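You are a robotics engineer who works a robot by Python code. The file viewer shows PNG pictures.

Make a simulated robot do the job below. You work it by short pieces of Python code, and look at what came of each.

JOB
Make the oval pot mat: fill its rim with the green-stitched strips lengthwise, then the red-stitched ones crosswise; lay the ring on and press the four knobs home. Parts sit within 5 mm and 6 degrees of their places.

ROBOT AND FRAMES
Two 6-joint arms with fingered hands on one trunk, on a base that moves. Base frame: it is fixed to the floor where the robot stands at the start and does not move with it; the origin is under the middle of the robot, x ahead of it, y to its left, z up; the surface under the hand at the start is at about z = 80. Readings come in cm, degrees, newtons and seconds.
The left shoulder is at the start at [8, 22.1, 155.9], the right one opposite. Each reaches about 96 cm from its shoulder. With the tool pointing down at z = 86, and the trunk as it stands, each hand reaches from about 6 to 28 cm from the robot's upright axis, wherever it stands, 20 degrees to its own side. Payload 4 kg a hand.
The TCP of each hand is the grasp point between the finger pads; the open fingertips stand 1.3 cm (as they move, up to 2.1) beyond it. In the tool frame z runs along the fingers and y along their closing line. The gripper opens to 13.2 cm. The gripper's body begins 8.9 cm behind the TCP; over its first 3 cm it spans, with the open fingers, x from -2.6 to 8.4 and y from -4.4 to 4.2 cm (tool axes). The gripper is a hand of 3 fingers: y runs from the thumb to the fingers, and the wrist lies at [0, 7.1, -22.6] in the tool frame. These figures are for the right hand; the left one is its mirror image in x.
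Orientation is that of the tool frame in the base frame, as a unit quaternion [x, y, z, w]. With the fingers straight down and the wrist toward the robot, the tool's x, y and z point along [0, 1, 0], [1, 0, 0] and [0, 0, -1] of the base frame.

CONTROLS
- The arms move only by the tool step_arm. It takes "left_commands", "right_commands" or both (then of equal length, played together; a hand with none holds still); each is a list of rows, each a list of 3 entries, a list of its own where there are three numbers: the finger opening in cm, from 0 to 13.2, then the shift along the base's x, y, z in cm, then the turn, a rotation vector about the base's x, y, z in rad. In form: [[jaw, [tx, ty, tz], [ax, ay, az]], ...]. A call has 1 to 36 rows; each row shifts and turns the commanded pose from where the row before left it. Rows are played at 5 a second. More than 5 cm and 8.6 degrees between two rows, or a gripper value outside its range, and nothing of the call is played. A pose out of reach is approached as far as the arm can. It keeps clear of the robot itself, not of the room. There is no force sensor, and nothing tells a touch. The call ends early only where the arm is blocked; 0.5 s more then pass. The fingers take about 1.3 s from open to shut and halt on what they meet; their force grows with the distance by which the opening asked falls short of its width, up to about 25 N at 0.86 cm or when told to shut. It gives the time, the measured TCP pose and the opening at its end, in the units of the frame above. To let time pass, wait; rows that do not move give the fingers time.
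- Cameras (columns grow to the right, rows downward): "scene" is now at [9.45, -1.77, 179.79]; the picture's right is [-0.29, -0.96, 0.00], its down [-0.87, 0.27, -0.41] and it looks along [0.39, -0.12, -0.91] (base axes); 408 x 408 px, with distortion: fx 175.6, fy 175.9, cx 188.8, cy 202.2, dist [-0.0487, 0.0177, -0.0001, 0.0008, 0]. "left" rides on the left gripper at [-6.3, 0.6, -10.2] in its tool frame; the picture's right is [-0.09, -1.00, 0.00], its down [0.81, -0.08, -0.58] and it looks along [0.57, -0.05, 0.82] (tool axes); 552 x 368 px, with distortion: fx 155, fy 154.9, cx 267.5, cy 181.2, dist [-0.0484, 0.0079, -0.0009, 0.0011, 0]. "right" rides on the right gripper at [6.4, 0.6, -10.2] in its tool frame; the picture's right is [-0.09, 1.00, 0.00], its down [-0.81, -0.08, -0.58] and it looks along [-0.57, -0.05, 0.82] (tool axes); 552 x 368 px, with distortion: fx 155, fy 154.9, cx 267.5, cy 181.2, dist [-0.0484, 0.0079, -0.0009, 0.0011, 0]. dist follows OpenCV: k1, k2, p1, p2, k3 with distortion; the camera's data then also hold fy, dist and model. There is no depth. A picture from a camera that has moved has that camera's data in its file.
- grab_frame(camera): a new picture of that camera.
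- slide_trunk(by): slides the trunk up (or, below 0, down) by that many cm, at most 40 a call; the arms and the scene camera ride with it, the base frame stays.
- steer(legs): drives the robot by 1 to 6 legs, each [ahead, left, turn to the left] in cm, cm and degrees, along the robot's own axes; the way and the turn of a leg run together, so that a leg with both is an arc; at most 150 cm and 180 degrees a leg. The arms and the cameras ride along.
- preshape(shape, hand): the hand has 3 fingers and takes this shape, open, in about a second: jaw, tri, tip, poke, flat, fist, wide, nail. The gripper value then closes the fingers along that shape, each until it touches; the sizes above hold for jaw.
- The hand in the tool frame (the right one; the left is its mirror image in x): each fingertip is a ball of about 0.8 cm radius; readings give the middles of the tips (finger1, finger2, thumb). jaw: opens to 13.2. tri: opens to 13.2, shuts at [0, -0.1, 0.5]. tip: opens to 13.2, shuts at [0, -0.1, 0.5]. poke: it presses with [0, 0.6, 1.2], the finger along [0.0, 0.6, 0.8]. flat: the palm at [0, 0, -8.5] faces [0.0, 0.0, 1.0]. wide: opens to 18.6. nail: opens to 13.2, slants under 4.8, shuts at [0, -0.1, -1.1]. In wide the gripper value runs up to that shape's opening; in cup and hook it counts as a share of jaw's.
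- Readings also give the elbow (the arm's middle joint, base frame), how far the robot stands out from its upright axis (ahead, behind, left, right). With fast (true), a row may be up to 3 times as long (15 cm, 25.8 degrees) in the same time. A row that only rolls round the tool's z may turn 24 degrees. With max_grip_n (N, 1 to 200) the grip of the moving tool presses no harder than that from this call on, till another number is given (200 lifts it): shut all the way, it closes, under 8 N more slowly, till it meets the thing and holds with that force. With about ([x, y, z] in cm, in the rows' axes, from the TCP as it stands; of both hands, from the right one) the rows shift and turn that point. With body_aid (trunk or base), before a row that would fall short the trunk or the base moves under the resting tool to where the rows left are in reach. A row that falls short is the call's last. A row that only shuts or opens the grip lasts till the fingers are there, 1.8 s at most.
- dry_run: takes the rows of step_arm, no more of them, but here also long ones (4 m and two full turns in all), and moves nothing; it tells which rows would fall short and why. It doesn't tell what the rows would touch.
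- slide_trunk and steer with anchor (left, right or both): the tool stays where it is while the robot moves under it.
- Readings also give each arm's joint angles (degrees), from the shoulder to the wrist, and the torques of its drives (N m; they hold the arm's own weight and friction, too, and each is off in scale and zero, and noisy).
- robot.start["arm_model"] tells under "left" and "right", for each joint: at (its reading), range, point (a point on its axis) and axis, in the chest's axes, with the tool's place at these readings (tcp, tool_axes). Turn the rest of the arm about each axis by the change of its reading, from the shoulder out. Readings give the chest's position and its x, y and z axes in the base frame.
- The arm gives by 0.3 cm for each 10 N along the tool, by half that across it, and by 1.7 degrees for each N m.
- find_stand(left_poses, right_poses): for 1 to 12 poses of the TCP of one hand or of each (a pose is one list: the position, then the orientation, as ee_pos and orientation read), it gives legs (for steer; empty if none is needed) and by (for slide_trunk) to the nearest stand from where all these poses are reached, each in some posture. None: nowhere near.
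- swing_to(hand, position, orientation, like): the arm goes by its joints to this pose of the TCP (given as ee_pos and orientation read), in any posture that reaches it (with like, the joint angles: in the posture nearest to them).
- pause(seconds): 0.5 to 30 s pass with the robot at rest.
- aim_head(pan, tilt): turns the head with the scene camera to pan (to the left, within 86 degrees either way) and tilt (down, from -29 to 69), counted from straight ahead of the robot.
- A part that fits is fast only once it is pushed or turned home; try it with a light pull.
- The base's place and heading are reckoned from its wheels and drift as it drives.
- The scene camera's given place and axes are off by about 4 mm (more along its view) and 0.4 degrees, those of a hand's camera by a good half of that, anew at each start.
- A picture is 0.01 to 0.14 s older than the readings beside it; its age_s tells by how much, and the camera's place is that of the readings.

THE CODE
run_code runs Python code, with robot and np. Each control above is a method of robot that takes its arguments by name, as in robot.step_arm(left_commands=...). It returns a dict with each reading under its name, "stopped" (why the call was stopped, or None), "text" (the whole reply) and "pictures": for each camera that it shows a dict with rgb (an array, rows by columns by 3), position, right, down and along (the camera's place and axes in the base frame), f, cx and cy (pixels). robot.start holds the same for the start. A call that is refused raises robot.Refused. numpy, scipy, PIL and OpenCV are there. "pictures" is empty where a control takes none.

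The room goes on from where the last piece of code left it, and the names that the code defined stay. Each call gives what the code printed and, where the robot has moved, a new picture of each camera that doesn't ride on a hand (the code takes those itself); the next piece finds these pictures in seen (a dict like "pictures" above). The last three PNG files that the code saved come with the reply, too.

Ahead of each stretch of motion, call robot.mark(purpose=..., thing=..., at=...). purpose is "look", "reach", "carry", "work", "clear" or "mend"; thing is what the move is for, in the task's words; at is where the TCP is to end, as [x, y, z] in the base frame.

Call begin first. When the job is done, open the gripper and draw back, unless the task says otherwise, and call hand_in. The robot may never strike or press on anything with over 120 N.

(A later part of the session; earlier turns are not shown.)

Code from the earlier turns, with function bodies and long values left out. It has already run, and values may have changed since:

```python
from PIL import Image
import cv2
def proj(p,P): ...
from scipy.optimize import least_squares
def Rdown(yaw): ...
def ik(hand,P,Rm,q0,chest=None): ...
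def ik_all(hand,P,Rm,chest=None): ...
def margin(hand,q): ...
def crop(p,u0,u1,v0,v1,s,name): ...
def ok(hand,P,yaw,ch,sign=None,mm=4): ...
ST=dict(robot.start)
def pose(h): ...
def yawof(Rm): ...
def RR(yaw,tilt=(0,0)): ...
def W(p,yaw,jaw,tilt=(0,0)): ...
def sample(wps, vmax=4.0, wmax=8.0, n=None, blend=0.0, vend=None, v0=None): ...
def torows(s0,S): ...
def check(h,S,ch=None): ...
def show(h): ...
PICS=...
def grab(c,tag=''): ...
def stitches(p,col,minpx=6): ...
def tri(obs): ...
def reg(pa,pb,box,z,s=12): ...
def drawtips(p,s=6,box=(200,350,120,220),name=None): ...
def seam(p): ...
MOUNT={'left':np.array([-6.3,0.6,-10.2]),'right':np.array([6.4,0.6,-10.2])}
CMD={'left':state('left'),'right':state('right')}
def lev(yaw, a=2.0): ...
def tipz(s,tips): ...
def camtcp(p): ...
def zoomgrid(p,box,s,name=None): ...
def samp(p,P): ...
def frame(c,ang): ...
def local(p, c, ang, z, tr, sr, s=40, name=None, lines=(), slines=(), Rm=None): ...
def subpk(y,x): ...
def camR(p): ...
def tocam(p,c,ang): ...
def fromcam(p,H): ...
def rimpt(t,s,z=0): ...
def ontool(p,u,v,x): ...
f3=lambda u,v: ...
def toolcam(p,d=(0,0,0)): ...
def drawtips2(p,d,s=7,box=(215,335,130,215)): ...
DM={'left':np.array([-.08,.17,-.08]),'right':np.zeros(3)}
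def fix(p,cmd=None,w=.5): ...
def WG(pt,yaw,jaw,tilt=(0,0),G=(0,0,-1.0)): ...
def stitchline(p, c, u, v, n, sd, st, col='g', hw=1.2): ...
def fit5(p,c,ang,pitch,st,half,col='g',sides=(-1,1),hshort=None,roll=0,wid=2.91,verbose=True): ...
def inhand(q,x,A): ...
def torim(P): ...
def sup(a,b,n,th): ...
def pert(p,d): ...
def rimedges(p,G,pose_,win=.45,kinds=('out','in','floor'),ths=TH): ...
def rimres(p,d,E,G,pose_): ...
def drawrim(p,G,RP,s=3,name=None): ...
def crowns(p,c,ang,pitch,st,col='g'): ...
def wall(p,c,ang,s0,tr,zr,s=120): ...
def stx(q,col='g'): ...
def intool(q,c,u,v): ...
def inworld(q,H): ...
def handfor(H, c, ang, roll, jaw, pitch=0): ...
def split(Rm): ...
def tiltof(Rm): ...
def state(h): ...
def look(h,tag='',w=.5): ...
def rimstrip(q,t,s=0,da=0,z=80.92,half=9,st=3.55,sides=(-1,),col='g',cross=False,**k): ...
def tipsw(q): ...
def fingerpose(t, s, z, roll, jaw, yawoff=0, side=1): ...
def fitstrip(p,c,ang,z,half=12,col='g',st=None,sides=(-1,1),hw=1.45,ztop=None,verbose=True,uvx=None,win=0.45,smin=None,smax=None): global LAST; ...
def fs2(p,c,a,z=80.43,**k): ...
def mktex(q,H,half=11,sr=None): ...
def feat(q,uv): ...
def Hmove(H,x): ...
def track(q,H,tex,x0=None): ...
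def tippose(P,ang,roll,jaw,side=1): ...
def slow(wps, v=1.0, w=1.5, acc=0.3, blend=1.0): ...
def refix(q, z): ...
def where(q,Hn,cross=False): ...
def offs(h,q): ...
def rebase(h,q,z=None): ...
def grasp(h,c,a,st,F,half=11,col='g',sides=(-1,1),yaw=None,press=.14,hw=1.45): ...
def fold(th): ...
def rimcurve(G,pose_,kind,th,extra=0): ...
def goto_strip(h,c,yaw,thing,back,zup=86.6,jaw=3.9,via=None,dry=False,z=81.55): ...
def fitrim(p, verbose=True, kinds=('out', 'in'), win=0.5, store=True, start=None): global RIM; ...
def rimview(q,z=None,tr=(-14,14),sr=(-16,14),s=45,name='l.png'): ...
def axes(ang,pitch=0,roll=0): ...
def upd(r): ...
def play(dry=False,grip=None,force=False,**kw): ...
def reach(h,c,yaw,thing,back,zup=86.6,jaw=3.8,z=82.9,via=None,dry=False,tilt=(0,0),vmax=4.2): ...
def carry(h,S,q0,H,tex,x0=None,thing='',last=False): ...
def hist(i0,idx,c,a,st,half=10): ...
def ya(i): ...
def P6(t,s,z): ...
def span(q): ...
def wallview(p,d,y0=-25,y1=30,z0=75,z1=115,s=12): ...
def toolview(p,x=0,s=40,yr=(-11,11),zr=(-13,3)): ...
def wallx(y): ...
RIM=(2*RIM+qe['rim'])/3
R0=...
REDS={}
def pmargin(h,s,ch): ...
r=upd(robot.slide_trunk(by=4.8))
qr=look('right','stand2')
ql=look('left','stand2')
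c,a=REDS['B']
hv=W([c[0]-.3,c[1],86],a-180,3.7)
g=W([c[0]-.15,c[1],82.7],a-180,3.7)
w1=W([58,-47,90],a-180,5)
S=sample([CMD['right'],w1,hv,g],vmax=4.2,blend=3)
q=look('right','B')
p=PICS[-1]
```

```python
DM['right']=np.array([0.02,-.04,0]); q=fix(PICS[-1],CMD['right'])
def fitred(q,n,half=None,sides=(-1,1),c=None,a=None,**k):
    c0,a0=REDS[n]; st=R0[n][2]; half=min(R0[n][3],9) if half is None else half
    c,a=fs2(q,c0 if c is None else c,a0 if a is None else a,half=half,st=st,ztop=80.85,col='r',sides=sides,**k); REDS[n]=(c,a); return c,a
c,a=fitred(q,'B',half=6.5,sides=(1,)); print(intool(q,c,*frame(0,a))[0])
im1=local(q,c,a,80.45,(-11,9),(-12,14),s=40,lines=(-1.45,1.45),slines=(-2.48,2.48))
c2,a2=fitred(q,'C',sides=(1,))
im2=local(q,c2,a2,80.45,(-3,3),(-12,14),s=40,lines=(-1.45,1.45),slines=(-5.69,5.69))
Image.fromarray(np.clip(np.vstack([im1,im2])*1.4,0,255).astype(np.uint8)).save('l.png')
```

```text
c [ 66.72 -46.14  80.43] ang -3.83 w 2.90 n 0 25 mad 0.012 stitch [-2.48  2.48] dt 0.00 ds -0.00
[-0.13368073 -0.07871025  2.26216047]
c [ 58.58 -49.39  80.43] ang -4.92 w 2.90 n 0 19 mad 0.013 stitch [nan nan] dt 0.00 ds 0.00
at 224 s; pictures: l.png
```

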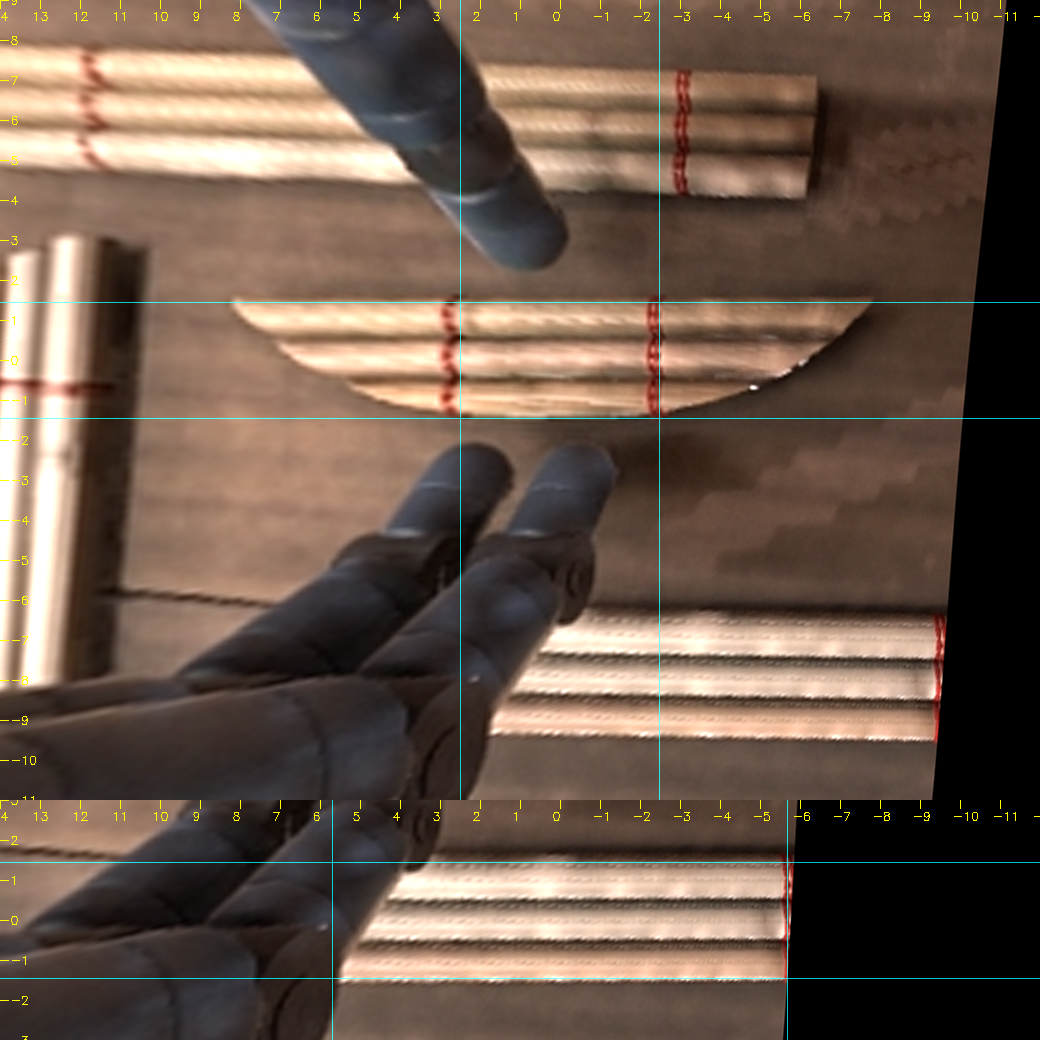

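```python
def gripred(q,n,F=2.4,sides=(-1,1),half=None,dt=0,h='right',zc=81.30):
    c,a=REDS[n]; rebase(h,q); u_,v_=frame(0,a); P=c+(dt-.03)*u_
    g=W([P[0],P[1],zc],a-180,CMD[h][6]); cl=g.copy(); cl[6]=2.3; m=g.copy(); m[2]=81.65
    robot.mark(purpose='reach',thing=NAME[n],at=[float(x) for x in g[:3]])
    play(**{h:np.array([m,g,cl])},grip=F)
    p=look(h,'grip'); zm=p['meas'][2]; qa=refix(p,81.45); c,a=fitred(qa,n,half=half,sides=sides); H=intool(qa,c,*frame(0,a))
    print('in tool',H[0].round(2),'span',span(qa),'zmeas %.2f'%zm); rebase(h,qa,z=zc)
    return qa,H,mktex(qa,H,min(R0[n][3],8) if half is None else half),zm
def hop(qa,H,tex,zm,n,cs,as_,h='right',v=2.4,deep=.5,via=()):
    # rest the strip on a support at cs, heading as_, and slide the tips lower
    e=CMD[h].copy(); e[2]+=.12; w2=handfor(H,np.array([cs[0],cs[1],81.6]),as_,0,2.3); w2[2]=zm+1.2
    w1=e+(w2-e)*min(.3,1.2/np.linalg.norm((w2-e)[:2])); w1[2]=zm+1.15
    d1=w2.copy(); d1[2]=zm+.7; d2=w2.copy(); d2[2]=zm+.92-deep-.07
    S=np.vstack([e,slow([e,w1,*via,w2],v=v,w=3,acc=.4,blend=.6),d1,d2]); print(len(S),'rows'); assert check(h,S)
    robot.mark(purpose='carry',thing=NAME[n],at=[float(x) for x in d2[:3]])
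    play(**{h:S}); qc=look(h,'deep'); xc=track(qc,H,tex,np.array([0,0,deep,0,0,0])); print('span',span(qc)); return qc,xc
NAME=dict(A='red strip, first right of the middle',B='right red end piece',C='red strip, third right of the middle',D='red strip, second left of the middle',E='red strip, first left of the middle',F='red strip, second right of the middle',G='left red end piece',Hh='red centre strip',X='red strip, third left of the middle')
REDS['B']=(c+[.05,0,0],a); REDS['C']=(np.array([58.62,-49.39,80.43]),-4.8)
qa,H,tex,zm=gripred(q,'B',sides=(1,),half=6)
cC,aC=REDS['C']; uC,vC=frame(0,aC)
qc,xc=hop(qa,H,tex,zm,'B',cC+3.5*vC,aC)
Image.fromarray(np.clip(cv2.resize(qc['rgb'],None,fx=2,fy=2,interpolation=cv2.INTER_CUBIC)*1.3,0,255).astype(np.uint8)).save('a.png')
```

```text
right pos [ 66.75 -46.21  81.53] yaw -184.21 tilt [-0.32  0.17] w 2.8 tips [[1.13, 2.11, 0.48], [-1.18, 2.16, 0.5], [-0.02, -2.31, 0.48]] q [23.2, 23.9, 0.0, 69.3, 14.4, -55.6, 156.7] chest [2.92, -2.75, 138.79] t 225.6 stopped None
   err [ 0.01 -0.07  0.23 -0.38 -0.32  0.17] tq [-1.31, 11.61, 0.13, 5.01, 0.04, 0.28, -0.2]
meas-cmd [ 0.1  -0.03  0.14] yaw -0.29 tilt [-0.31  0.18]
c [ 66.84 -46.09  80.43] ang -3.63 w 2.90 n 0 20 mad 0.010 stitch [-2.49  2.49] dt 0.00 ds -0.00
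in tool [-0.07 -0.05  1.02] span 4.44 zmeas 81.44
9 rows
right margin 15 elbow min 67 q5 -63..-55 q6 156..157 maxstep 4
right pos [ 58.76 -45.97  81.81] yaw -185.27 tilt [-0.24  0.09] w 2.75 tips [[1.13, 2.11, 0.48], [-1.22, 2.07, 0.44], [-0.04, -2.21, 0.42]] q [26.7, 11.6, 0.0, 87.5, 15.2, -62.0, 155.9] chest [2.92, -2.77, 138.79] t 228.1 stopped None
   err [-0.1  -0.    0.02  0.02  0.07 -0.09] tq [-1.81, 10.05, 0.31, 4.72, 0.15, 0.46, -0.12]
meas-cmd [-0.08 -0.1   0.01] yaw 0.02 tilt [ 0.13 -0.08]
in hand: across -0.03 along 0.01 up 0.62 pitch -0.0 roll 0.1 turn 0.0  rms 0.068
span 4.3
at 228 s; pictures: scene, a.png
```

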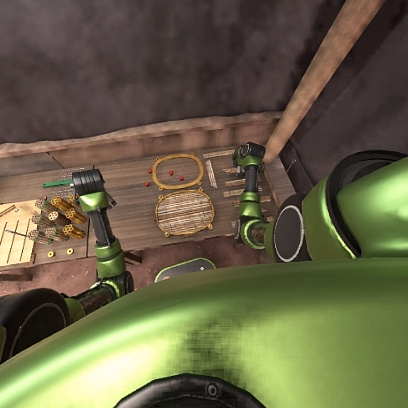

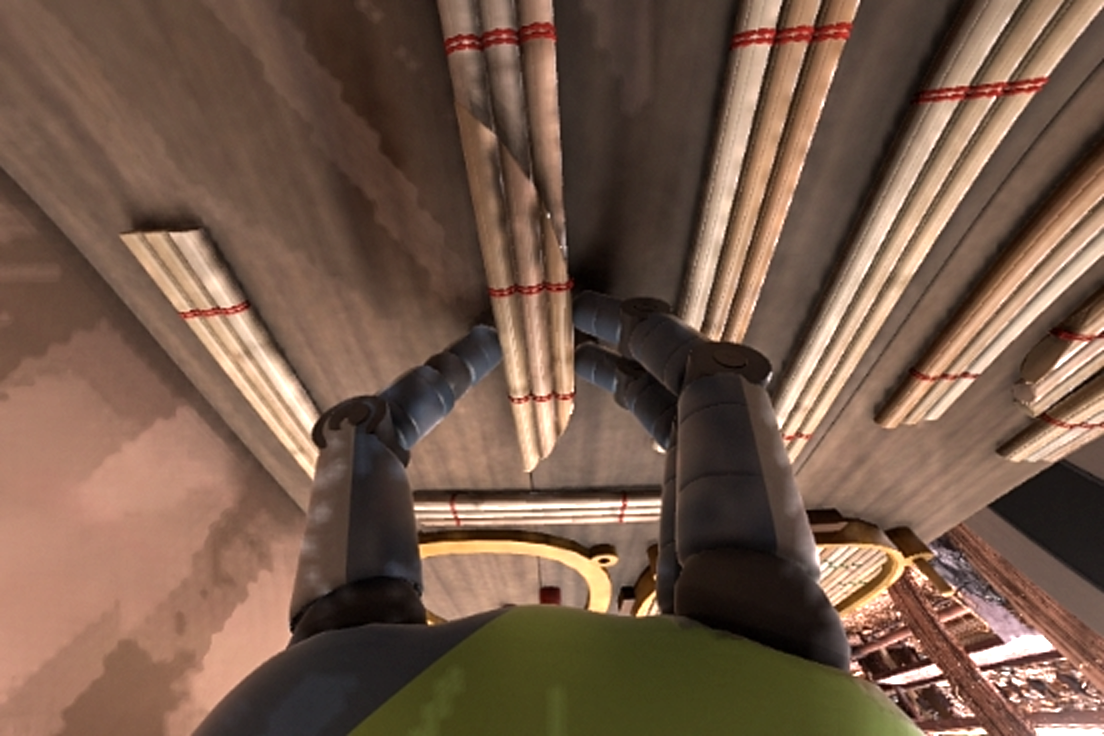

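```python
def tolane(qc,H,xc,n,s,roll,half=None,h='right',zh=83.45,zup=86.3,dry=False,via=None):
    rebase(h,qc); Hd=Hmove(H,xc); tx=mktex(qc,Hd,min(R0[n][3],8) if half is None else half)
    a0=CMD[h].copy(); w3=handfor(Hd,rimpt(0,s,zh),RIM[2]+90,roll,2.3); w2=w3.copy(); w2[2]=zup
    w0=a0.copy(); w0[2]+=1.6; w1=a0+(w2-a0)*.3; w1[2]=zup-.6; w1[4:6]=a0[4:6]
    S=slow([a0,w0,w1,w2,w3] if via is None else [a0,w0]+via+[w2,w3],v=3.2,w=7.2,acc=.35,blend=1.6); print(len(S),'rows')
    if dry: print(S.round(1)); return play(dry=True,**{h:S})
    robot.mark(purpose='carry',thing=NAME[n],at=[float(x) for x in w3[:3]]); assert check(h,S); play(**{h:S})
    qe=look(h,'hover'); xe=track(qe,Hd,tx); print('span',span(qe)); qe=fitrim(qe,store=False); He=Hmove(Hd,xe); where(qe,He,cross=True); print([(torim(t),round(t[2],2)) for t in tipsw(qe)])
    return qe,He
tolane(qc,H,xc,'B',-11.3,-12,half=4.2,dry=True);
```

```text
16 rows
[[  58.8  -46.    82.9 -185.2   -0.2    0.1    2.3]
 [  58.   -44.8   83.8 -180.6   -0.2    0.1    2.3]
 [  56.7  -43.    84.4 -173.8   -0.2    0.1    2.3]
 [  55.4  -41.3   85.  -166.9   -0.2    0.1    2.3]
 [  54.1  -39.5   85.5 -160.    -0.3    0.1    2.3]
 [  52.9  -37.7   85.8 -153.2   -1.2    0.2    2.3]
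 [  51.6  -36.    85.8 -146.5   -2.5    0.3    2.3]
 [  50.4  -34.2   85.9 -139.8   -3.8    0.4    2.3]
 [  49.1  -32.5   85.9 -133.    -5.1    0.5    2.3]
 [  47.9  -30.7   86.  -126.3   -6.3    0.5    2.3]
 [  46.7  -29.    86.1 -119.5   -7.6    0.6    2.3]
 [  45.4  -27.2   86.1 -112.8   -8.9    0.7    2.3]
 [  44.2  -25.5   86.2 -106.   -10.2    0.8    2.3]
 [  42.9  -23.7   86.2  -99.3  -11.4    0.9    2.3]
 [  42.3  -22.9   84.9  -96.1  -12.     0.9    2.3]
 [  42.3  -22.9   83.8  -96.1  -12.     0.9    2.3]]
right margin 11 elbow min 88 q5 -104..-63 q6 103..157 maxstep 6
every row is in reach
right fingertips at the last pose, as now bent (base frame): [[43.2, -25.2, 83.8], [40.8, -24.9, 83.7], [42.4, -20.8, 83.0]]
at 228 s; pictures: scene
```

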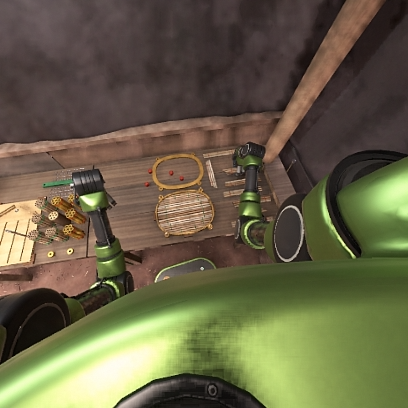

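```python
qe,He=tolane(qc,H,xc,'B',-11.3,-12,half=4.2)
rimview(qe,z=82.2,sr=(-17,8),s=42)
Image.fromarray(cv2.resize(qe['rgb'],None,fx=2,fy=2,interpolation=cv2.INTER_CUBIC)).save('a.png')
```

```text
16 rows
right margin 11 elbow min 88 q5 -104..-63 q6 103..157 maxstep 6
right pos [ 42.22 -22.93  83.88] yaw -95.88 tilt [-11.8    0.84] w 2.82 tips [[1.13, 2.11, 0.48], [-1.22, 2.07, 0.44], [-0.04, -2.21, 0.42]] q [0.9, -10.2, 0.0, 117.0, 28.7, -102.1, 102.2] chest [2.87, -2.7, 138.65] t 232.0 stopped None
   err [-0.1  -0.02  0.04  0.21  0.24 -0.07] tq [-0.08, 3.41, 0.47, 5.34, 0.31, 0.06, -0.25]
meas-cmd [-0.07 -0.01  0.04] yaw 0.22 tilt [ 0.21 -0.02]
in hand: across 0.20 along 0.36 up -0.58 pitch 5.6 roll 0.1 turn 0.2  rms 0.091
span 4.3
rim [ 43.43 -11.6   -6.18] moved [ 0.09  0.12 -0.58] cam dz, lean [0.1  0.07 0.01] n 58 sd [0.08 0.05 0.81 0.05] mad 0.20
held part: t,s [ -0.39 -11.22] z 82.96 turn -0.71 roll -11.8 pitch 5.6
[(array([  1.16, -13.4 ]), np.float64(83.93)), (array([ -1.19, -13.35]), np.float64(83.95)), (array([ 0.01, -9.16]), np.float64(83.1))]
at 232 s; pictures: scene, l.png, a.png
```

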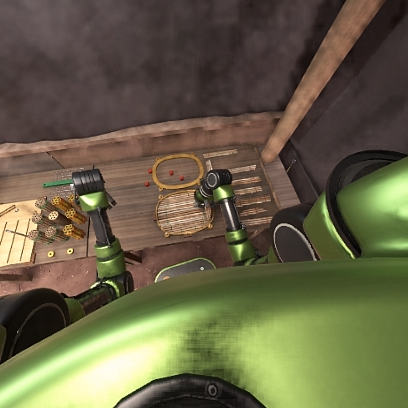

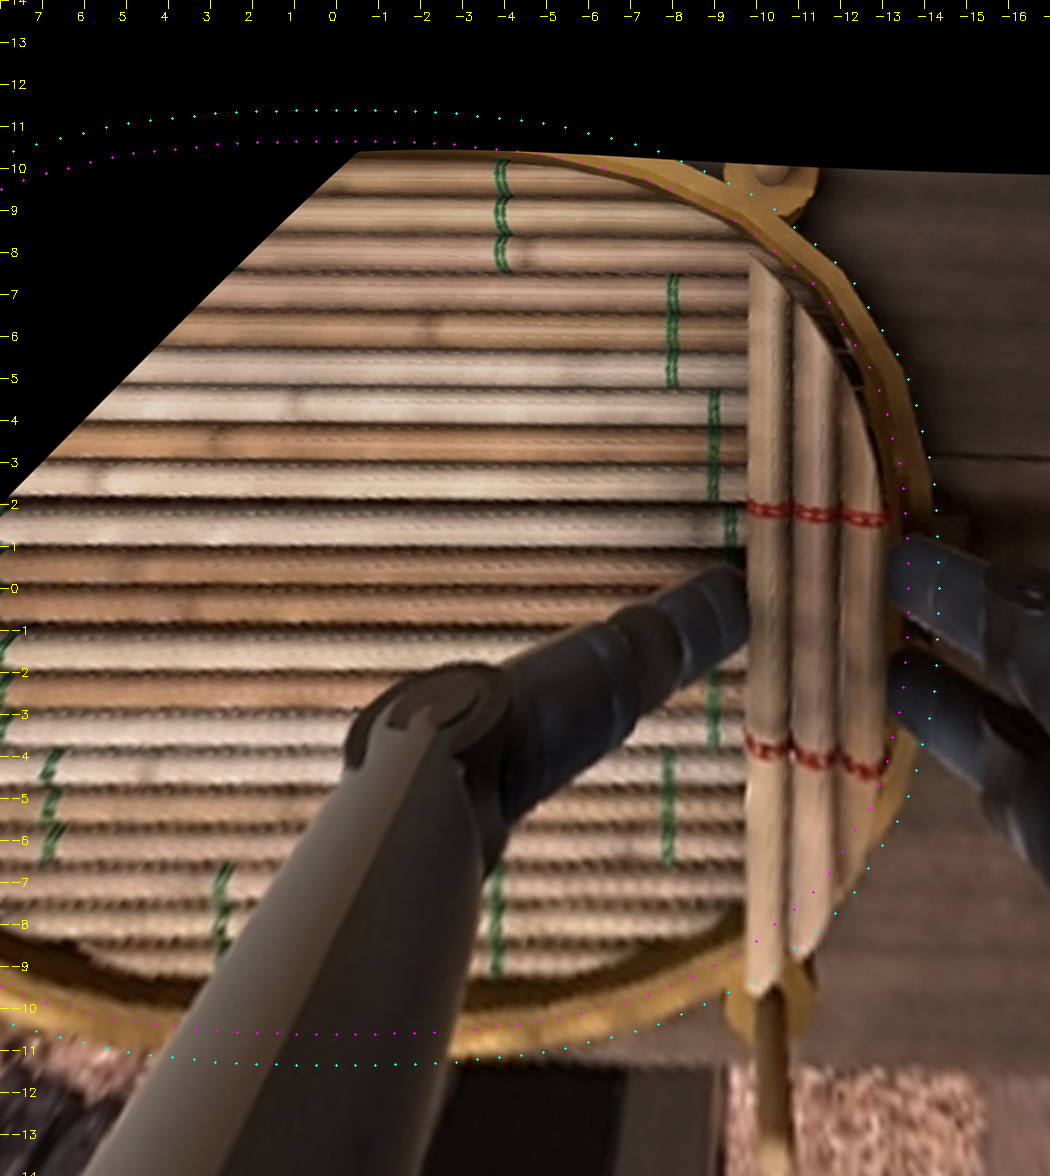

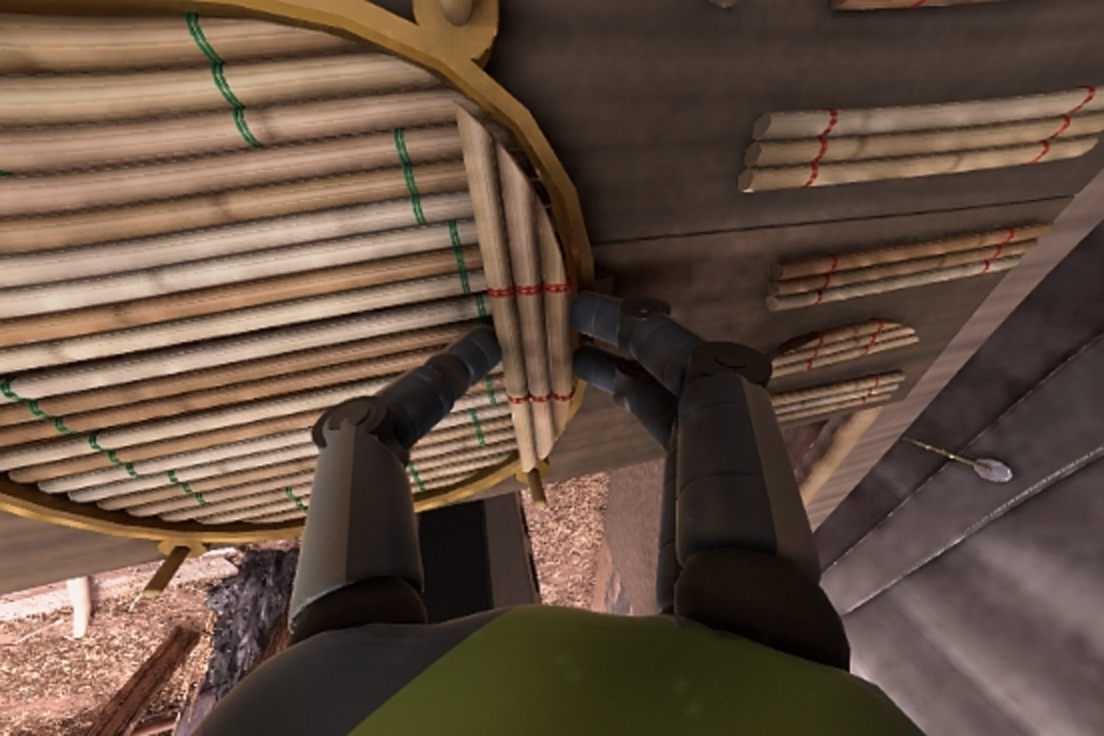

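```python
def track(q,H,tex,x0=None):
    L,F=tex; x0=np.zeros(6) if x0 is None else np.array(x0,float)
    def res(x):
        c,u,v=inworld(q,Hmove(H,x)); P=c+L@np.array([u,v,np.cross(u,v)]); return np.r_[(feat(q,np.nan_to_num(proj(q,P)))-F).ravel(),(x-x0)/[.2,.2,.3,2,4,2]*.15]
    best=None
    for dz in (0,-.15):
        x=x0.copy(); x[2]+=dz
        r=least_squares(lambda y:res(y-1),x+1,loss='soft_l1',f_scale=.05,diff_step=.01,x_scale=[.1,.1,.1,1,3,1],max_nfev=40)
        if best is None or r.cost<best.cost*.9: best=r
    x=best.x-1; print('in hand: across %.2f along %.2f up %.2f pitch %.1f roll %.1f turn %.1f  rms %.3f'%(*x,np.sqrt(np.mean(best.fun**2)))); return x
def stitchpx(q,H,st):
    # where the two stitches are seen, against where they should be
    c,u,v=inworld(q,H); n=np.cross(u,v); out=[]
    for sd in (-1,1):
        Sx=sd*st+np.arange(-1.0,1.0,.02); I=samp(q,c+n*.42+np.linspace(-1.1,1.1,23)[:,None,None]*u+Sx[None,:,None]*v); I=np.nanmean(I,0)
        w=(I[:,0]-I[:,1])/(I[:,0]+I[:,1]); w=np.nan_to_num(w-np.nanmedian(w)); k=np.argmax(w); w=np.clip(w-.3*w.max(),0,None)*(np.abs(Sx-Sx[k])<.45); out.append((w*Sx).sum()/w.sum()-sd*st)
    return np.round(out,2)
Hd=Hmove(H,xc); print(stitchpx(qc,Hd,2.48),stitchpx(qe,Hd,2.48))
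RIM=np.array([43.42,-11.6,-6.0]); He=Hd; where(qe,He,cross=True)
def tip_at(t,s,z,roll,jaw,side):
    return tippose(rimpt(t,s,z),RIM[2]+90,roll,jaw,side)
def place(qe,He,n,s_rel,s_end,roll,h='right',zt=82.45,jaw=3.6,over=.08,t=0,go=True):
    # lower till the low fingertips are just over the greens, open, push with the low side
    rebase(h,qe); side=-1 if roll<0 else 1; r=.9 if side<0 else .8
    d=handfor(He,rimpt(t,s_rel,83),RIM[2]+90,roll,2.3); G=np.array(qe['tips'][2]) if side<0 else np.mean(qe['tips'][:2],0)
    zl=zt-(.9-r); d[2]+=zl+.1-(d[:3]+RR(d[3],d[4:6])@G)[2]
    d1=d.copy(); d1[2]=(d[2]+CMD[h][2])/2-.1; o=d.copy(); o[6]=jaw
    p2=tip_at(t,s_end-side*(1.46+r-over),zl,roll,jaw,side)
    S=np.vstack([d1,d,o,sample([o,p2],vmax=.7)]); assert check(h,S)
    if not go: print(S.round(2)); return
    robot.mark(purpose='carry',thing=NAME[n],at=[float(x) for x in p2[:3]])
    play(**{h:S}); q=fitrim(look(h,'placed'),store=False); print([(torim(t_),round(t_[2],2)) for t_ in tipsw(q)]); return q
place(qe,He,'B',-11.35,-12.1,-12,go=False)
```

```text
[-0.01 -0.  ] [0.   0.01]
held part: t,s [ -0.02 -11.41] z 83.57 turn 0.61 roll -11.7 pitch 0.1
right margin 12 elbow min 115 q5 -103..-101 q6 101..103 maxstep 1
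[[ 42.31 -22.84  83.59 -96.48 -12.03   0.99   2.3 ]
 [ 42.31 -22.84  83.42 -96.48 -12.03   0.99   2.3 ]
 [ 42.31 -22.84  83.42 -96.48 -12.03   0.99   3.6 ]
 [ 42.28 -23.03  83.42 -96.4  -12.01   1.04   3.6 ]
 [ 42.21 -23.45  83.41 -96.2  -11.98   1.14   3.6 ]
 [ 42.15 -23.76  83.4  -96.06 -11.95   1.22   3.6 ]
 [ 42.13 -23.89  83.4  -96.   -11.93   1.25   3.6 ]]
at 232 s; pictures: none, as the robot has not moved
```

```python
q=place(qe,He,'B',-11.35,-12.1,-12,zt=82.42)
def rimred(q,n,s,sides,half=None,z=81.85):
    st=R0[n][2]; half=min(R0[n][3],8) if half is None else half; a0=RIM[2]+90; c=rimpt(0,s,z)
    c,a=fitstrip(q,c,a0,z,half=half,st=st,sides=sides,col='r',verbose=False,win=.4); c,a=fitstrip(q,c,a,z,half=half,st=st,sides=sides,col='r',win=.2)
    r=q['rim']; u_,v_=frame(0,r[2]); d=c-[r[0],r[1],0]; print('   in the rim as seen here: t %.2f s %.2f turn %.2f'%(d@u_,d@v_,a-r[2]-90))
rimred(q,'B',-12.1,(1,),half=6)
rimview(q,z=82.2,sr=(-17,8),s=42);
```

```text
right margin 12 elbow min 115 q5 -103..-101 q6 101..103 maxstep 1
right pos [ 41.99 -23.72  83.37] yaw -96.34 tilt [-12.12   1.25] w 3.5 tips [[1.2, 2.52, 0.48], [-1.18, 2.49, 0.56], [0.02, -2.55, 0.37]] q [2.3, -10.4, 0.0, 116.5, 28.4, -102.0, 101.1] chest [2.84, -2.67, 138.66] t 234.6 stopped None
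   err [-0.14  0.17  0.   -0.34 -0.18 -0.01] tq [-0.64, 3.89, 0.42, 4.63, 0.04, -0.01, -0.21]
meas-cmd [-0.08  0.13  0.08] yaw -0.35 tilt [-0.23 -0.06]
rim [ 43.36 -11.69  -6.08] moved [-0.06 -0.09 -0.08] cam dz, lean [0.11 0.01 0.03] n 70 sd [0.08 0.04 0.81 0.06] mad 0.20
[(array([  1.13, -14.87]), np.float64(83.58)), (array([ -1.25, -14.84]), np.float64(83.49)), (array([-0.02, -9.88]), np.float64(82.62))]
c [ 41.99 -23.66  81.85] ang 83.86 w 2.90 n 0 21 mad 0.017 stitch [-2.51  2.51] dt 0.01 ds 0.00
   in the rim as seen here: t -0.10 s -12.05 turn -0.07
at 235 s; pictures: scene, l.png
```

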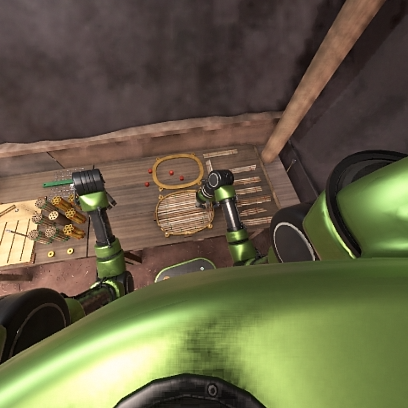

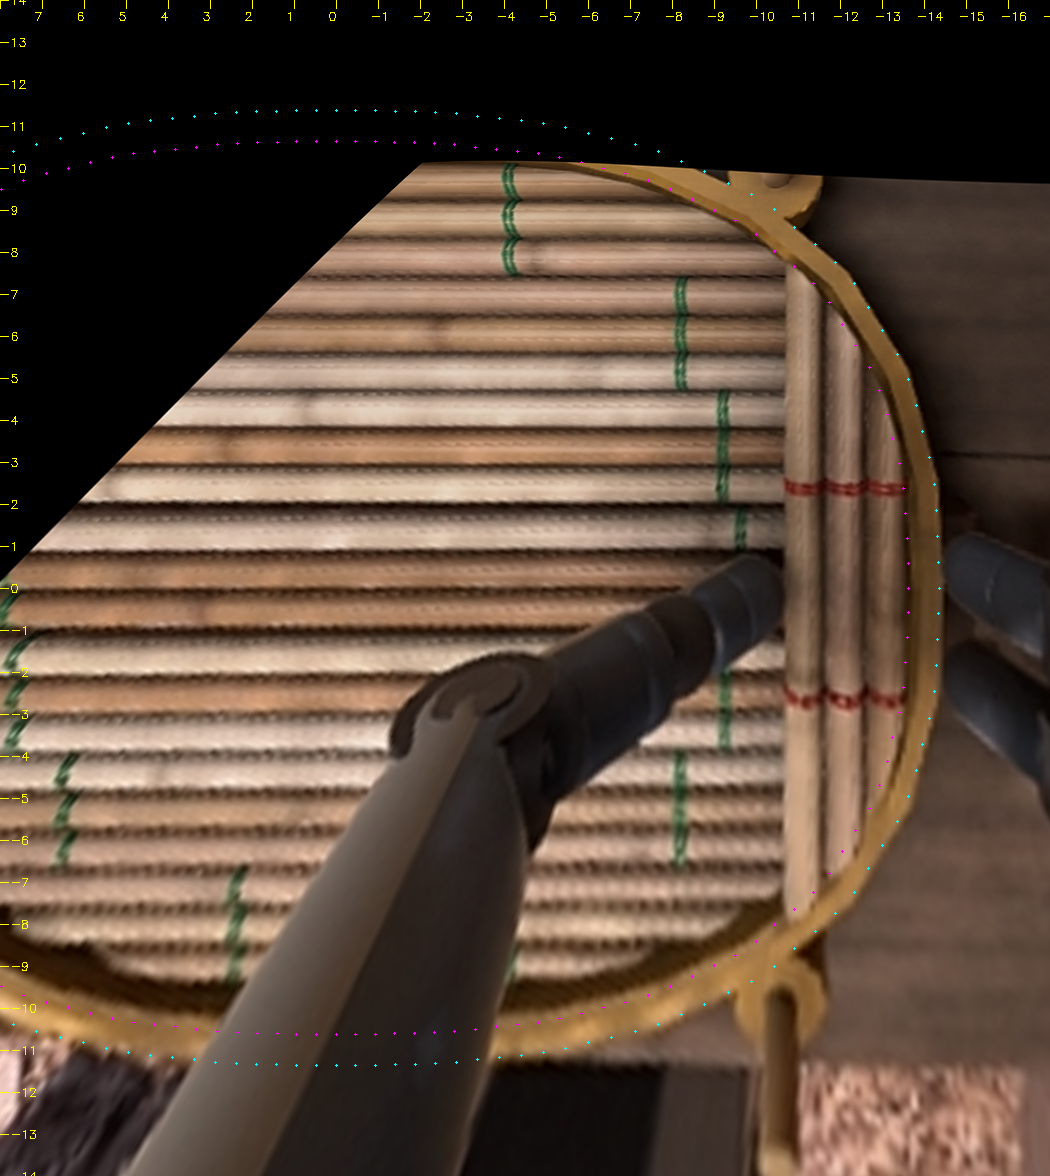

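```python
def tored(q,n,back,h='right',zup=86.0,jaw=3.6,z=82.6,dry=False,yaw=None,dxy=(0,0)):
    rebase(h,q); c,a=REDS[n]; yaw=a-180 if yaw is None else yaw; u_,v_=frame(0,RIM[2])
    a0=CMD[h].copy(); a1=a0.copy(); a1[:3]+=back*v_+[0,0,1.0]
    g=W([c[0]+dxy[0],c[1]+dxy[1],z],yaw,jaw); hv=g.copy(); hv[2]=84.3
    up=a1+(hv-a1)*.2; up[2]=zup; mid=a1+(hv-a1)*.7; mid[2]=zup-.3; mid[4:6]=0
    S=np.vstack([a1,sample([a1,up,mid,hv,g],vmax=4.2,wmax=8,blend=2)]); S[:,6]=a0[6]
    if abs(jaw-a0[6])>.3: S[3:,6]=jaw
    if dry: print(S.round(1)); return play(dry=True,**{h:S})
    robot.mark(purpose='reach',thing=NAME[n],at=[float(x) for x in g[:3]]); assert check(h,S); play(**{h:S})
    return look(h,n)
RIM=(RIM+q['rim'])/2
q=tored(q,'C',.4)
c,a=fitred(q,'C'); print(intool(q,c,*frame(0,a))[0])
c2,a2=fitred(q,'D',sides=(1,))
def showpair(q,n,m):
    ims=[local(q,*REDS[k],80.45,(-3,3),(-12,14),s=45,lines=(-1.45,1.45),slines=(-R0[k][2],R0[k][2])) for k in (n,m) if k]
    Image.fromarray(np.clip(np.vstack(ims)*1.3,0,255).astype(np.uint8)).save('l.png')
showpair(q,'C','D')
```

```text
right margin 11 elbow min 84 q5 -104..-63 q6 103..152 maxstep 6
right pos [ 58.67 -49.56  82.28] yaw -184.62 tilt [0.01 0.32] w 3.64 tips [[1.26, 2.59, 0.48], [-1.2, 2.65, 0.47], [-0.03, -2.74, 0.39]] q [30.8, 14.6, 0.0, 84.5, 18.4, -63.5, 150.9] chest [3.11, -2.69, 138.71] t 238.6 stopped None
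   err [ 0.05 -0.17 -0.32  0.18  0.01  0.32] tq [-1.47, 10.32, 0.12, 5.55, 0.09, 0.5, -0.31]
meas-cmd [ 0.12 -0.14 -0.24] yaw 0.21 tilt [0.13 0.41]
c [ 58.57 -49.19  80.43] ang -4.50 w 2.96 n 31 31 mad 0.015 stitch [-5.77  5.77] dt 0.00 ds -0.00
[-0.25835802  0.11875044  2.05040225]
c [ 51.01 -46.79  80.43] ang -6.88 w 2.90 n 0 21 mad 0.014 stitch [-6.86  6.86] dt 0.00 ds 0.00
at 239 s; pictures: scene, l.png
```

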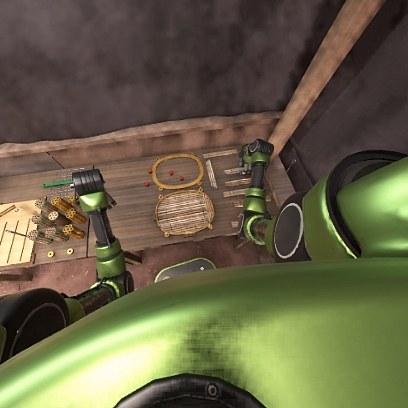

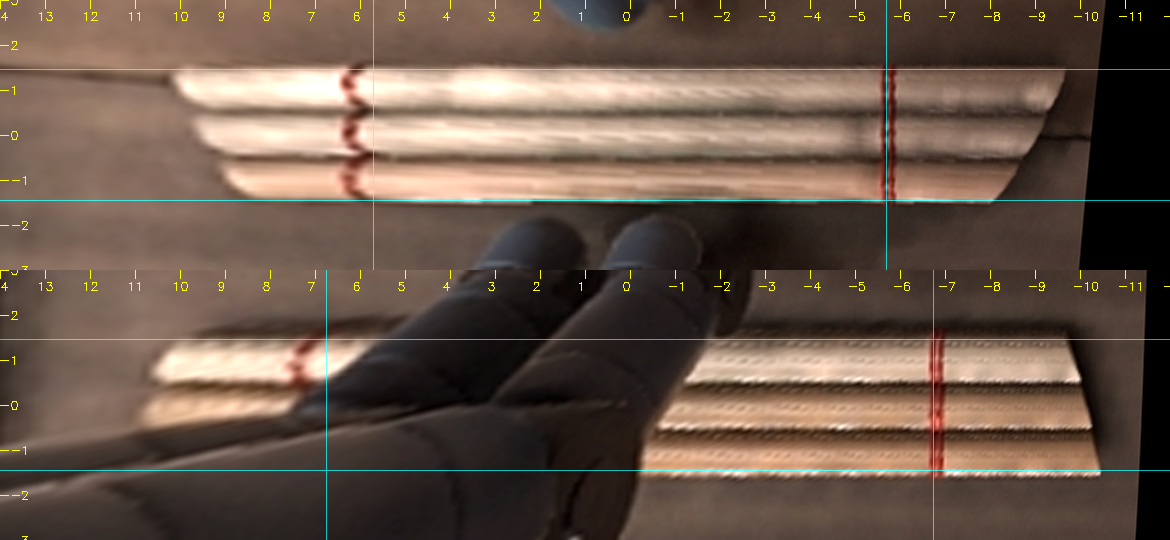

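```python
def scaled(q,n,**k):
    c,a=fitred(q,n,**k); s_=LAST['st']
    if len(s_)==2 and not np.isnan(s_).any() and R0[n][2]>4:
        f=(s_[1]-s_[0])/2/R0[n][2]; q=refix(q,q['tcp'][0][2]-(1-1/f)*(q['position'][2]-80.85)); print('height',q['tcp'][0][2].round(2),'read',q['meas'][2].round(2)); c,a=fitred(q,n,**k)
    print('in tool',intool(q,c,*frame(0,a))[0].round(2)); return q
q=scaled(q,'C'); c2,a2=fitred(q,'D',sides=(1,)); showpair(q,'C','D')
```

```text
c [ 58.57 -49.19  80.43] ang -4.50 w 2.96 n 31 31 mad 0.015 stitch [-5.77  5.77] dt -0.00 ds 0.00
height 82.32 read 82.36
c [ 58.56 -49.28  80.43] ang -4.48 w 2.92 n 31 31 mad 0.016 stitch [-5.69  5.69] dt 0.00 ds -0.00
in tool [-0.17  0.12  1.89]
c [ 51.07 -46.91  80.43] ang -6.85 w 2.90 n 0 23 mad 0.015 stitch [-6.77  6.77] dt 0.00 ds -0.00
at 239 s; pictures: l.png
```

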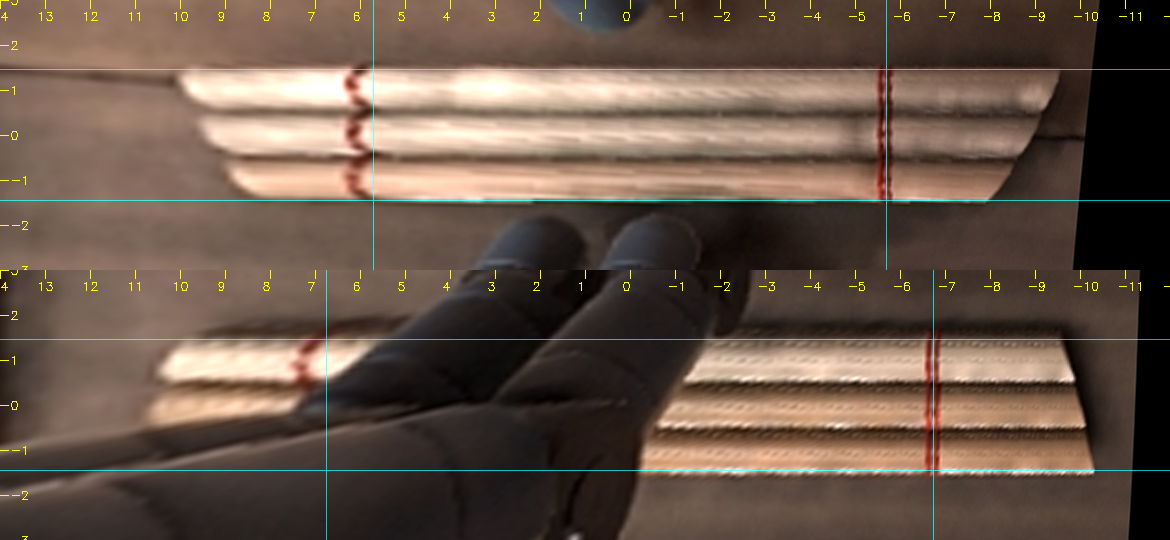

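```python
def hopon(qa,H,tex,zm,n,m,ds=0,**k):
    cS,aS=REDS[m]; uS,vS=frame(0,aS); return hop(qa,H,tex,zm,n,cS+.04*uS+ds*vS,aS,**k)
qa,H,tex,zm=gripred(q,'C')
qc,xc=hopon(qa,H,tex,zm,'C','D',deep=.45)
assert .3<xc[2]<.8
qe,He=tolane(qc,H,xc,'C',-8.5,-12); print(stitchpx(qe,He,R0['C'][2]))
rimview(qe,z=82.2,sr=(-17,8),s=42);
```

```text
right pos [ 58.49 -49.33  81.32] yaw -184.62 tilt [ 0.07 -0.25] w 2.94 tips [[1.22, 2.17, 0.47], [-1.2, 2.23, 0.53], [0.0, -2.19, 0.38]] q [30.7, 13.9, 0.0, 83.7, 18.9, -61.7, 150.3] chest [3.06, -2.66, 138.71] t 240.2 stopped None
   err [-0.04 -0.05  0.02 -0.14  0.07 -0.25] tq [-1.72, 9.56, 0.65, 4.7, 0.05, 0.27, -0.23]
meas-cmd [ 0.1  -0.06  0.11] yaw -0.08 tilt [ 0.13 -0.1 ]
c [ 58.58 -49.28  80.43] ang -4.57 w 2.94 n 28 28 mad 0.016 stitch [-5.73  5.73] dt 0.00 ds 0.00
in tool [-0.02  0.    1.02] span 4.39 zmeas 81.41
9 rows
right margin 19 elbow min 83 q5 -66..-61 q6 151..153 maxstep 4
right pos [ 50.81 -47.    81.69] yaw -186.73 tilt [ 0.08 -0.09] w 2.84 tips [[1.22, 2.17, 0.47], [-1.2, 2.23, 0.53], [-0.02, -2.21, 0.33]] q [33.1, 2.0, 0.0, 99.4, 18.4, -65.4, 151.4] chest [3.06, -2.67, 138.71] t 242.7 stopped None
   err [-0.3  -0.06 -0.12  0.11 -0.05  0.02] tq [-1.0, 6.92, 0.1, 4.89, 0.18, 0.43, -0.24]
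meas-cmd [-0.19 -0.08 -0.06] yaw 0.14 tilt [-0.01  0.06]
in hand: across -0.01 along 0.01 up 0.64 pitch -0.1 roll -0.4 turn -0.1  rms 0.035
span 4.41
16 rows
right margin 12 elbow min 100 q5 -103..-67 q6 107..152 maxstep 5
right pos [ 42.65 -19.99  83.77] yaw -96.00 tilt [-12.22   1.44] w 2.79 tips [[1.22, 2.06, 0.48], [-1.2, 2.13, 0.49], [-0.01, -2.22, 0.41]] q [-4.8, -9.1, 0.0, 116.0, 27.6, -100.0, 107.5] chest [2.97, -2.64, 138.89] t 247.1 stopped None
   err [ 0.1   0.02 -0.05 -0.01 -0.03 -0.07] tq [-1.2, 5.39, 0.59, 4.67, 0.19, 0.21, -0.3]
meas-cmd [ 0.1  -0.05 -0.05] yaw -0.03 tilt [-0.06  0.06]
in hand: across 0.16 along 0.03 up -0.18 pitch 1.4 roll 0.5 turn 0.1  rms 0.068
span 4.31
rim [ 43.32 -11.72  -5.96] moved [-0.07 -0.08  0.08] cam dz, lean [ 0.14  0.06 -0.  ] n 60 sd [0.08 0.06 0.76 0.04] mad 0.22
held part: t,s [ 0.03 -8.39] z 83.35 turn -0.24 roll -12.5 pitch 1.4
[(array([  1.31, -10.53]), np.float64(83.9)), (array([ -1.11, -10.6 ]), np.float64(83.91)), (array([ 0.08, -6.33]), np.float64(83.06))]
[-0.04  0.04]
at 247 s; pictures: scene, l.png
```

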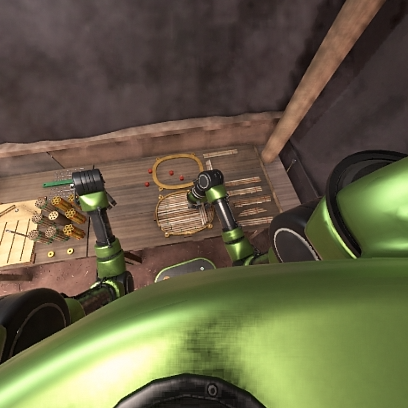

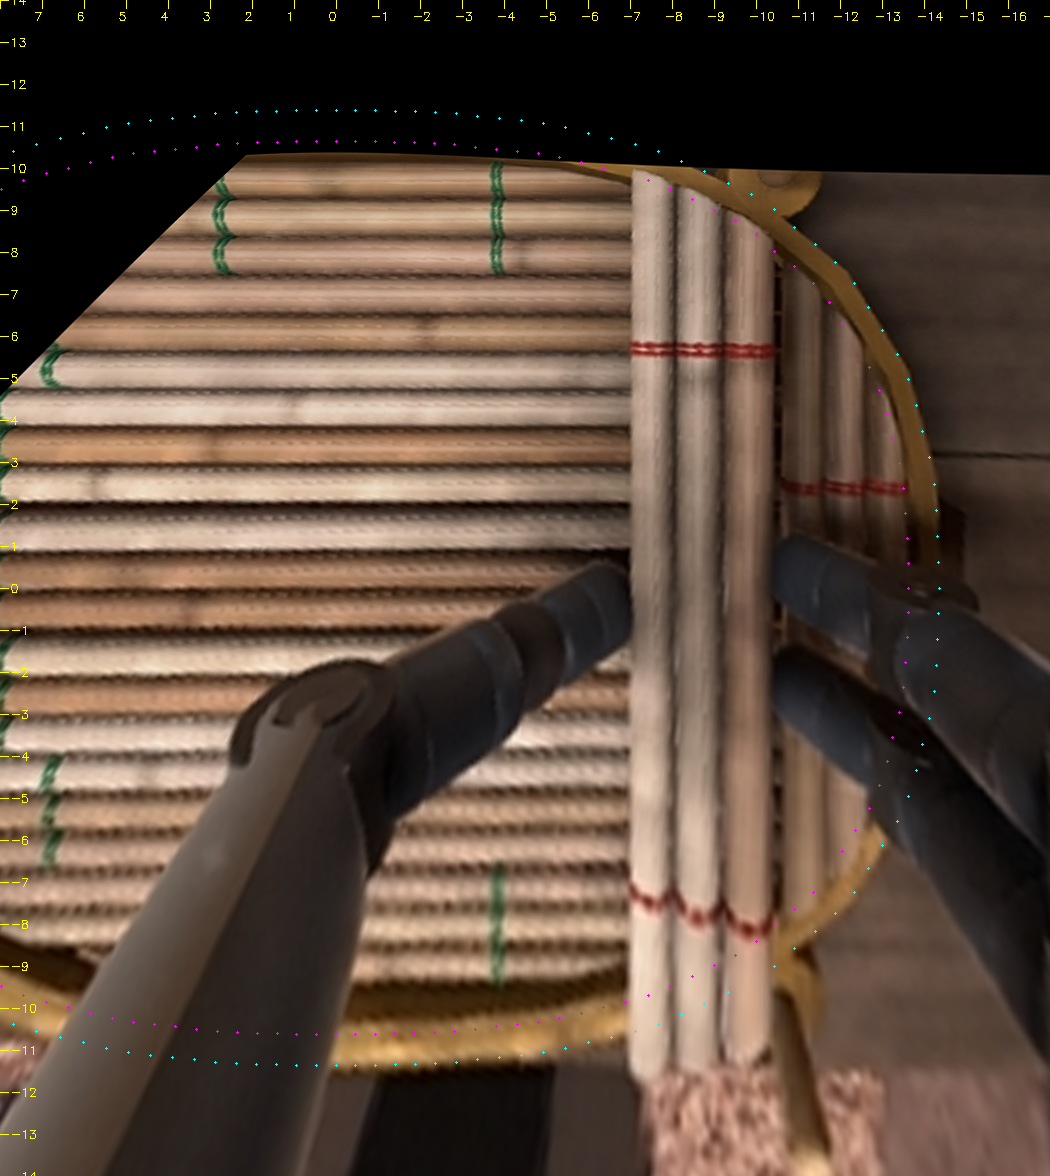

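```python
RIM=(RIM+2*qe['rim'])/3
q=place(qe,He,'C',-8.45,-9.15,-12,zt=82.42,over=.15)
rimred(q,'C',-9.1,(1,))
rimview(q,z=82.2,sr=(-17,8),s=42);
```

```text
right margin 15 elbow min 115 q5 -100..-98 q6 105..106 maxstep 1
right pos [ 42.36 -20.94  83.26] yaw -96.00 tilt [-11.57   0.84] w 3.62 tips [[1.16, 2.52, 0.51], [-1.16, 2.46, 0.5], [0.04, -2.62, 0.45]] q [-2.5, -10.1, 0.0, 116.0, 28.3, -99.6, 104.8] chest [2.93, -2.59, 138.89] t 249.7 stopped None
   err [ 0.    0.18 -0.11 -0.01  0.36 -0.42] tq [-1.06, 2.78, 0.29, 4.51, -0.2, -0.06, -0.15]
meas-cmd [ 0.02  0.15 -0.01] yaw -0.04 tilt [ 0.27 -0.33]
rim [ 43.35 -11.69  -5.54] moved [0.01 0.01 0.44] cam dz, lean [ 0.08  0.05 -0.01] n 59 sd [0.08 0.06 0.78 0.05] mad 0.27
[(array([  1.16, -11.97]), np.float64(83.46)), (array([ -1.16, -11.91]), np.float64(83.44)), (array([ 0.05, -6.92]), np.float64(82.47))]
c [ 42.3  -20.76  81.85] ang 84.07 w 2.90 n 0 29 mad 0.007 stitch [-5.77  5.77] dt -0.00 ds -0.00
   in the rim as seen here: t -0.17 s -9.14 turn -0.39
at 250 s; pictures: scene, l.png
```

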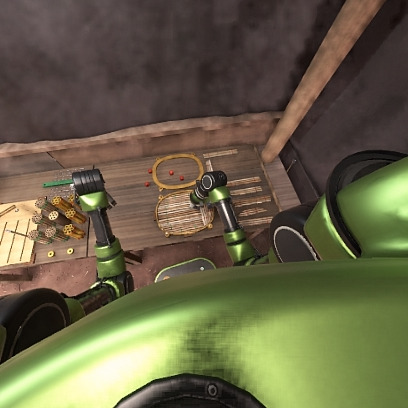

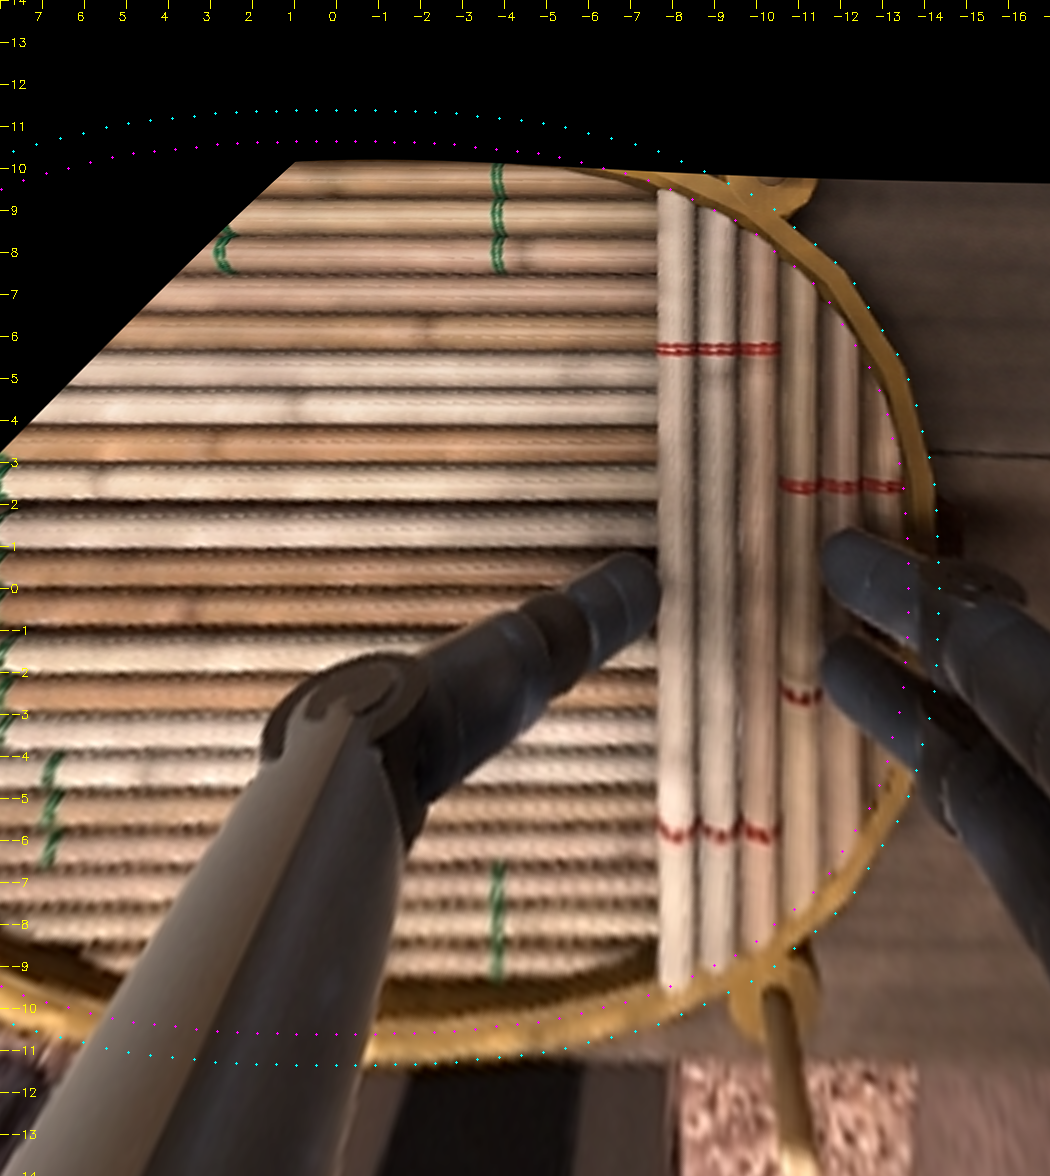

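```python
RIM=(2*RIM+q['rim'])/3; q=refix(q,q['meas'][2])
q=tored(q,'F',.4,jaw=3.6)
q=scaled(q,'F'); fitred(q,'E',sides=(-1,)); showpair(q,'F','E')
local(q,*REDS['F'],80.45,(-8,4),(-12,14),s=45,name='a.png',lines=(-1.45,1.45));
```

```text
right margin 14 elbow min 115 q5 -101..-71 q6 106..140 maxstep 5
right pos [ 38.53 -46.97  82.49] yaw -186.32 tilt [0.01 0.16] w 3.74 tips [[1.25, 2.59, 0.49], [-1.23, 2.66, 0.51], [-0.01, -2.59, 0.43]] q [46.2, -12.6, 0.0, 115.1, 25.7, -71.6, 138.9] chest [2.94, -2.68, 138.89] t 253.6 stopped None
   err [ 0.04 -0.08 -0.11  0.05  0.01  0.16] tq [-1.6, 4.29, 0.35, 5.37, 0.22, 0.27, -0.11]
meas-cmd [ 0.05 -0.08 -0.14] yaw 0.04 tilt [0.09 0.16]
c [ 38.67 -46.85  80.43] ang -6.60 w 2.89 n 35 29 mad 0.015 stitch [-6.81  6.81] dt 0.00 ds -0.00
height 82.41 read 82.46
c [ 38.66 -46.92  80.43] ang -6.56 w 2.86 n 35 29 mad 0.017 stitch [-6.74  6.74] dt 0.00 ds -0.00
in tool [-0.03 -0.15  1.98]
c [ 45.54 -44.5   80.43] ang -7.11 w 2.90 n 30 0 mad 0.019 stitch [-7.17  7.17] dt -0.00 ds 0.00
at 254 s; pictures: scene, l.png, a.png
```

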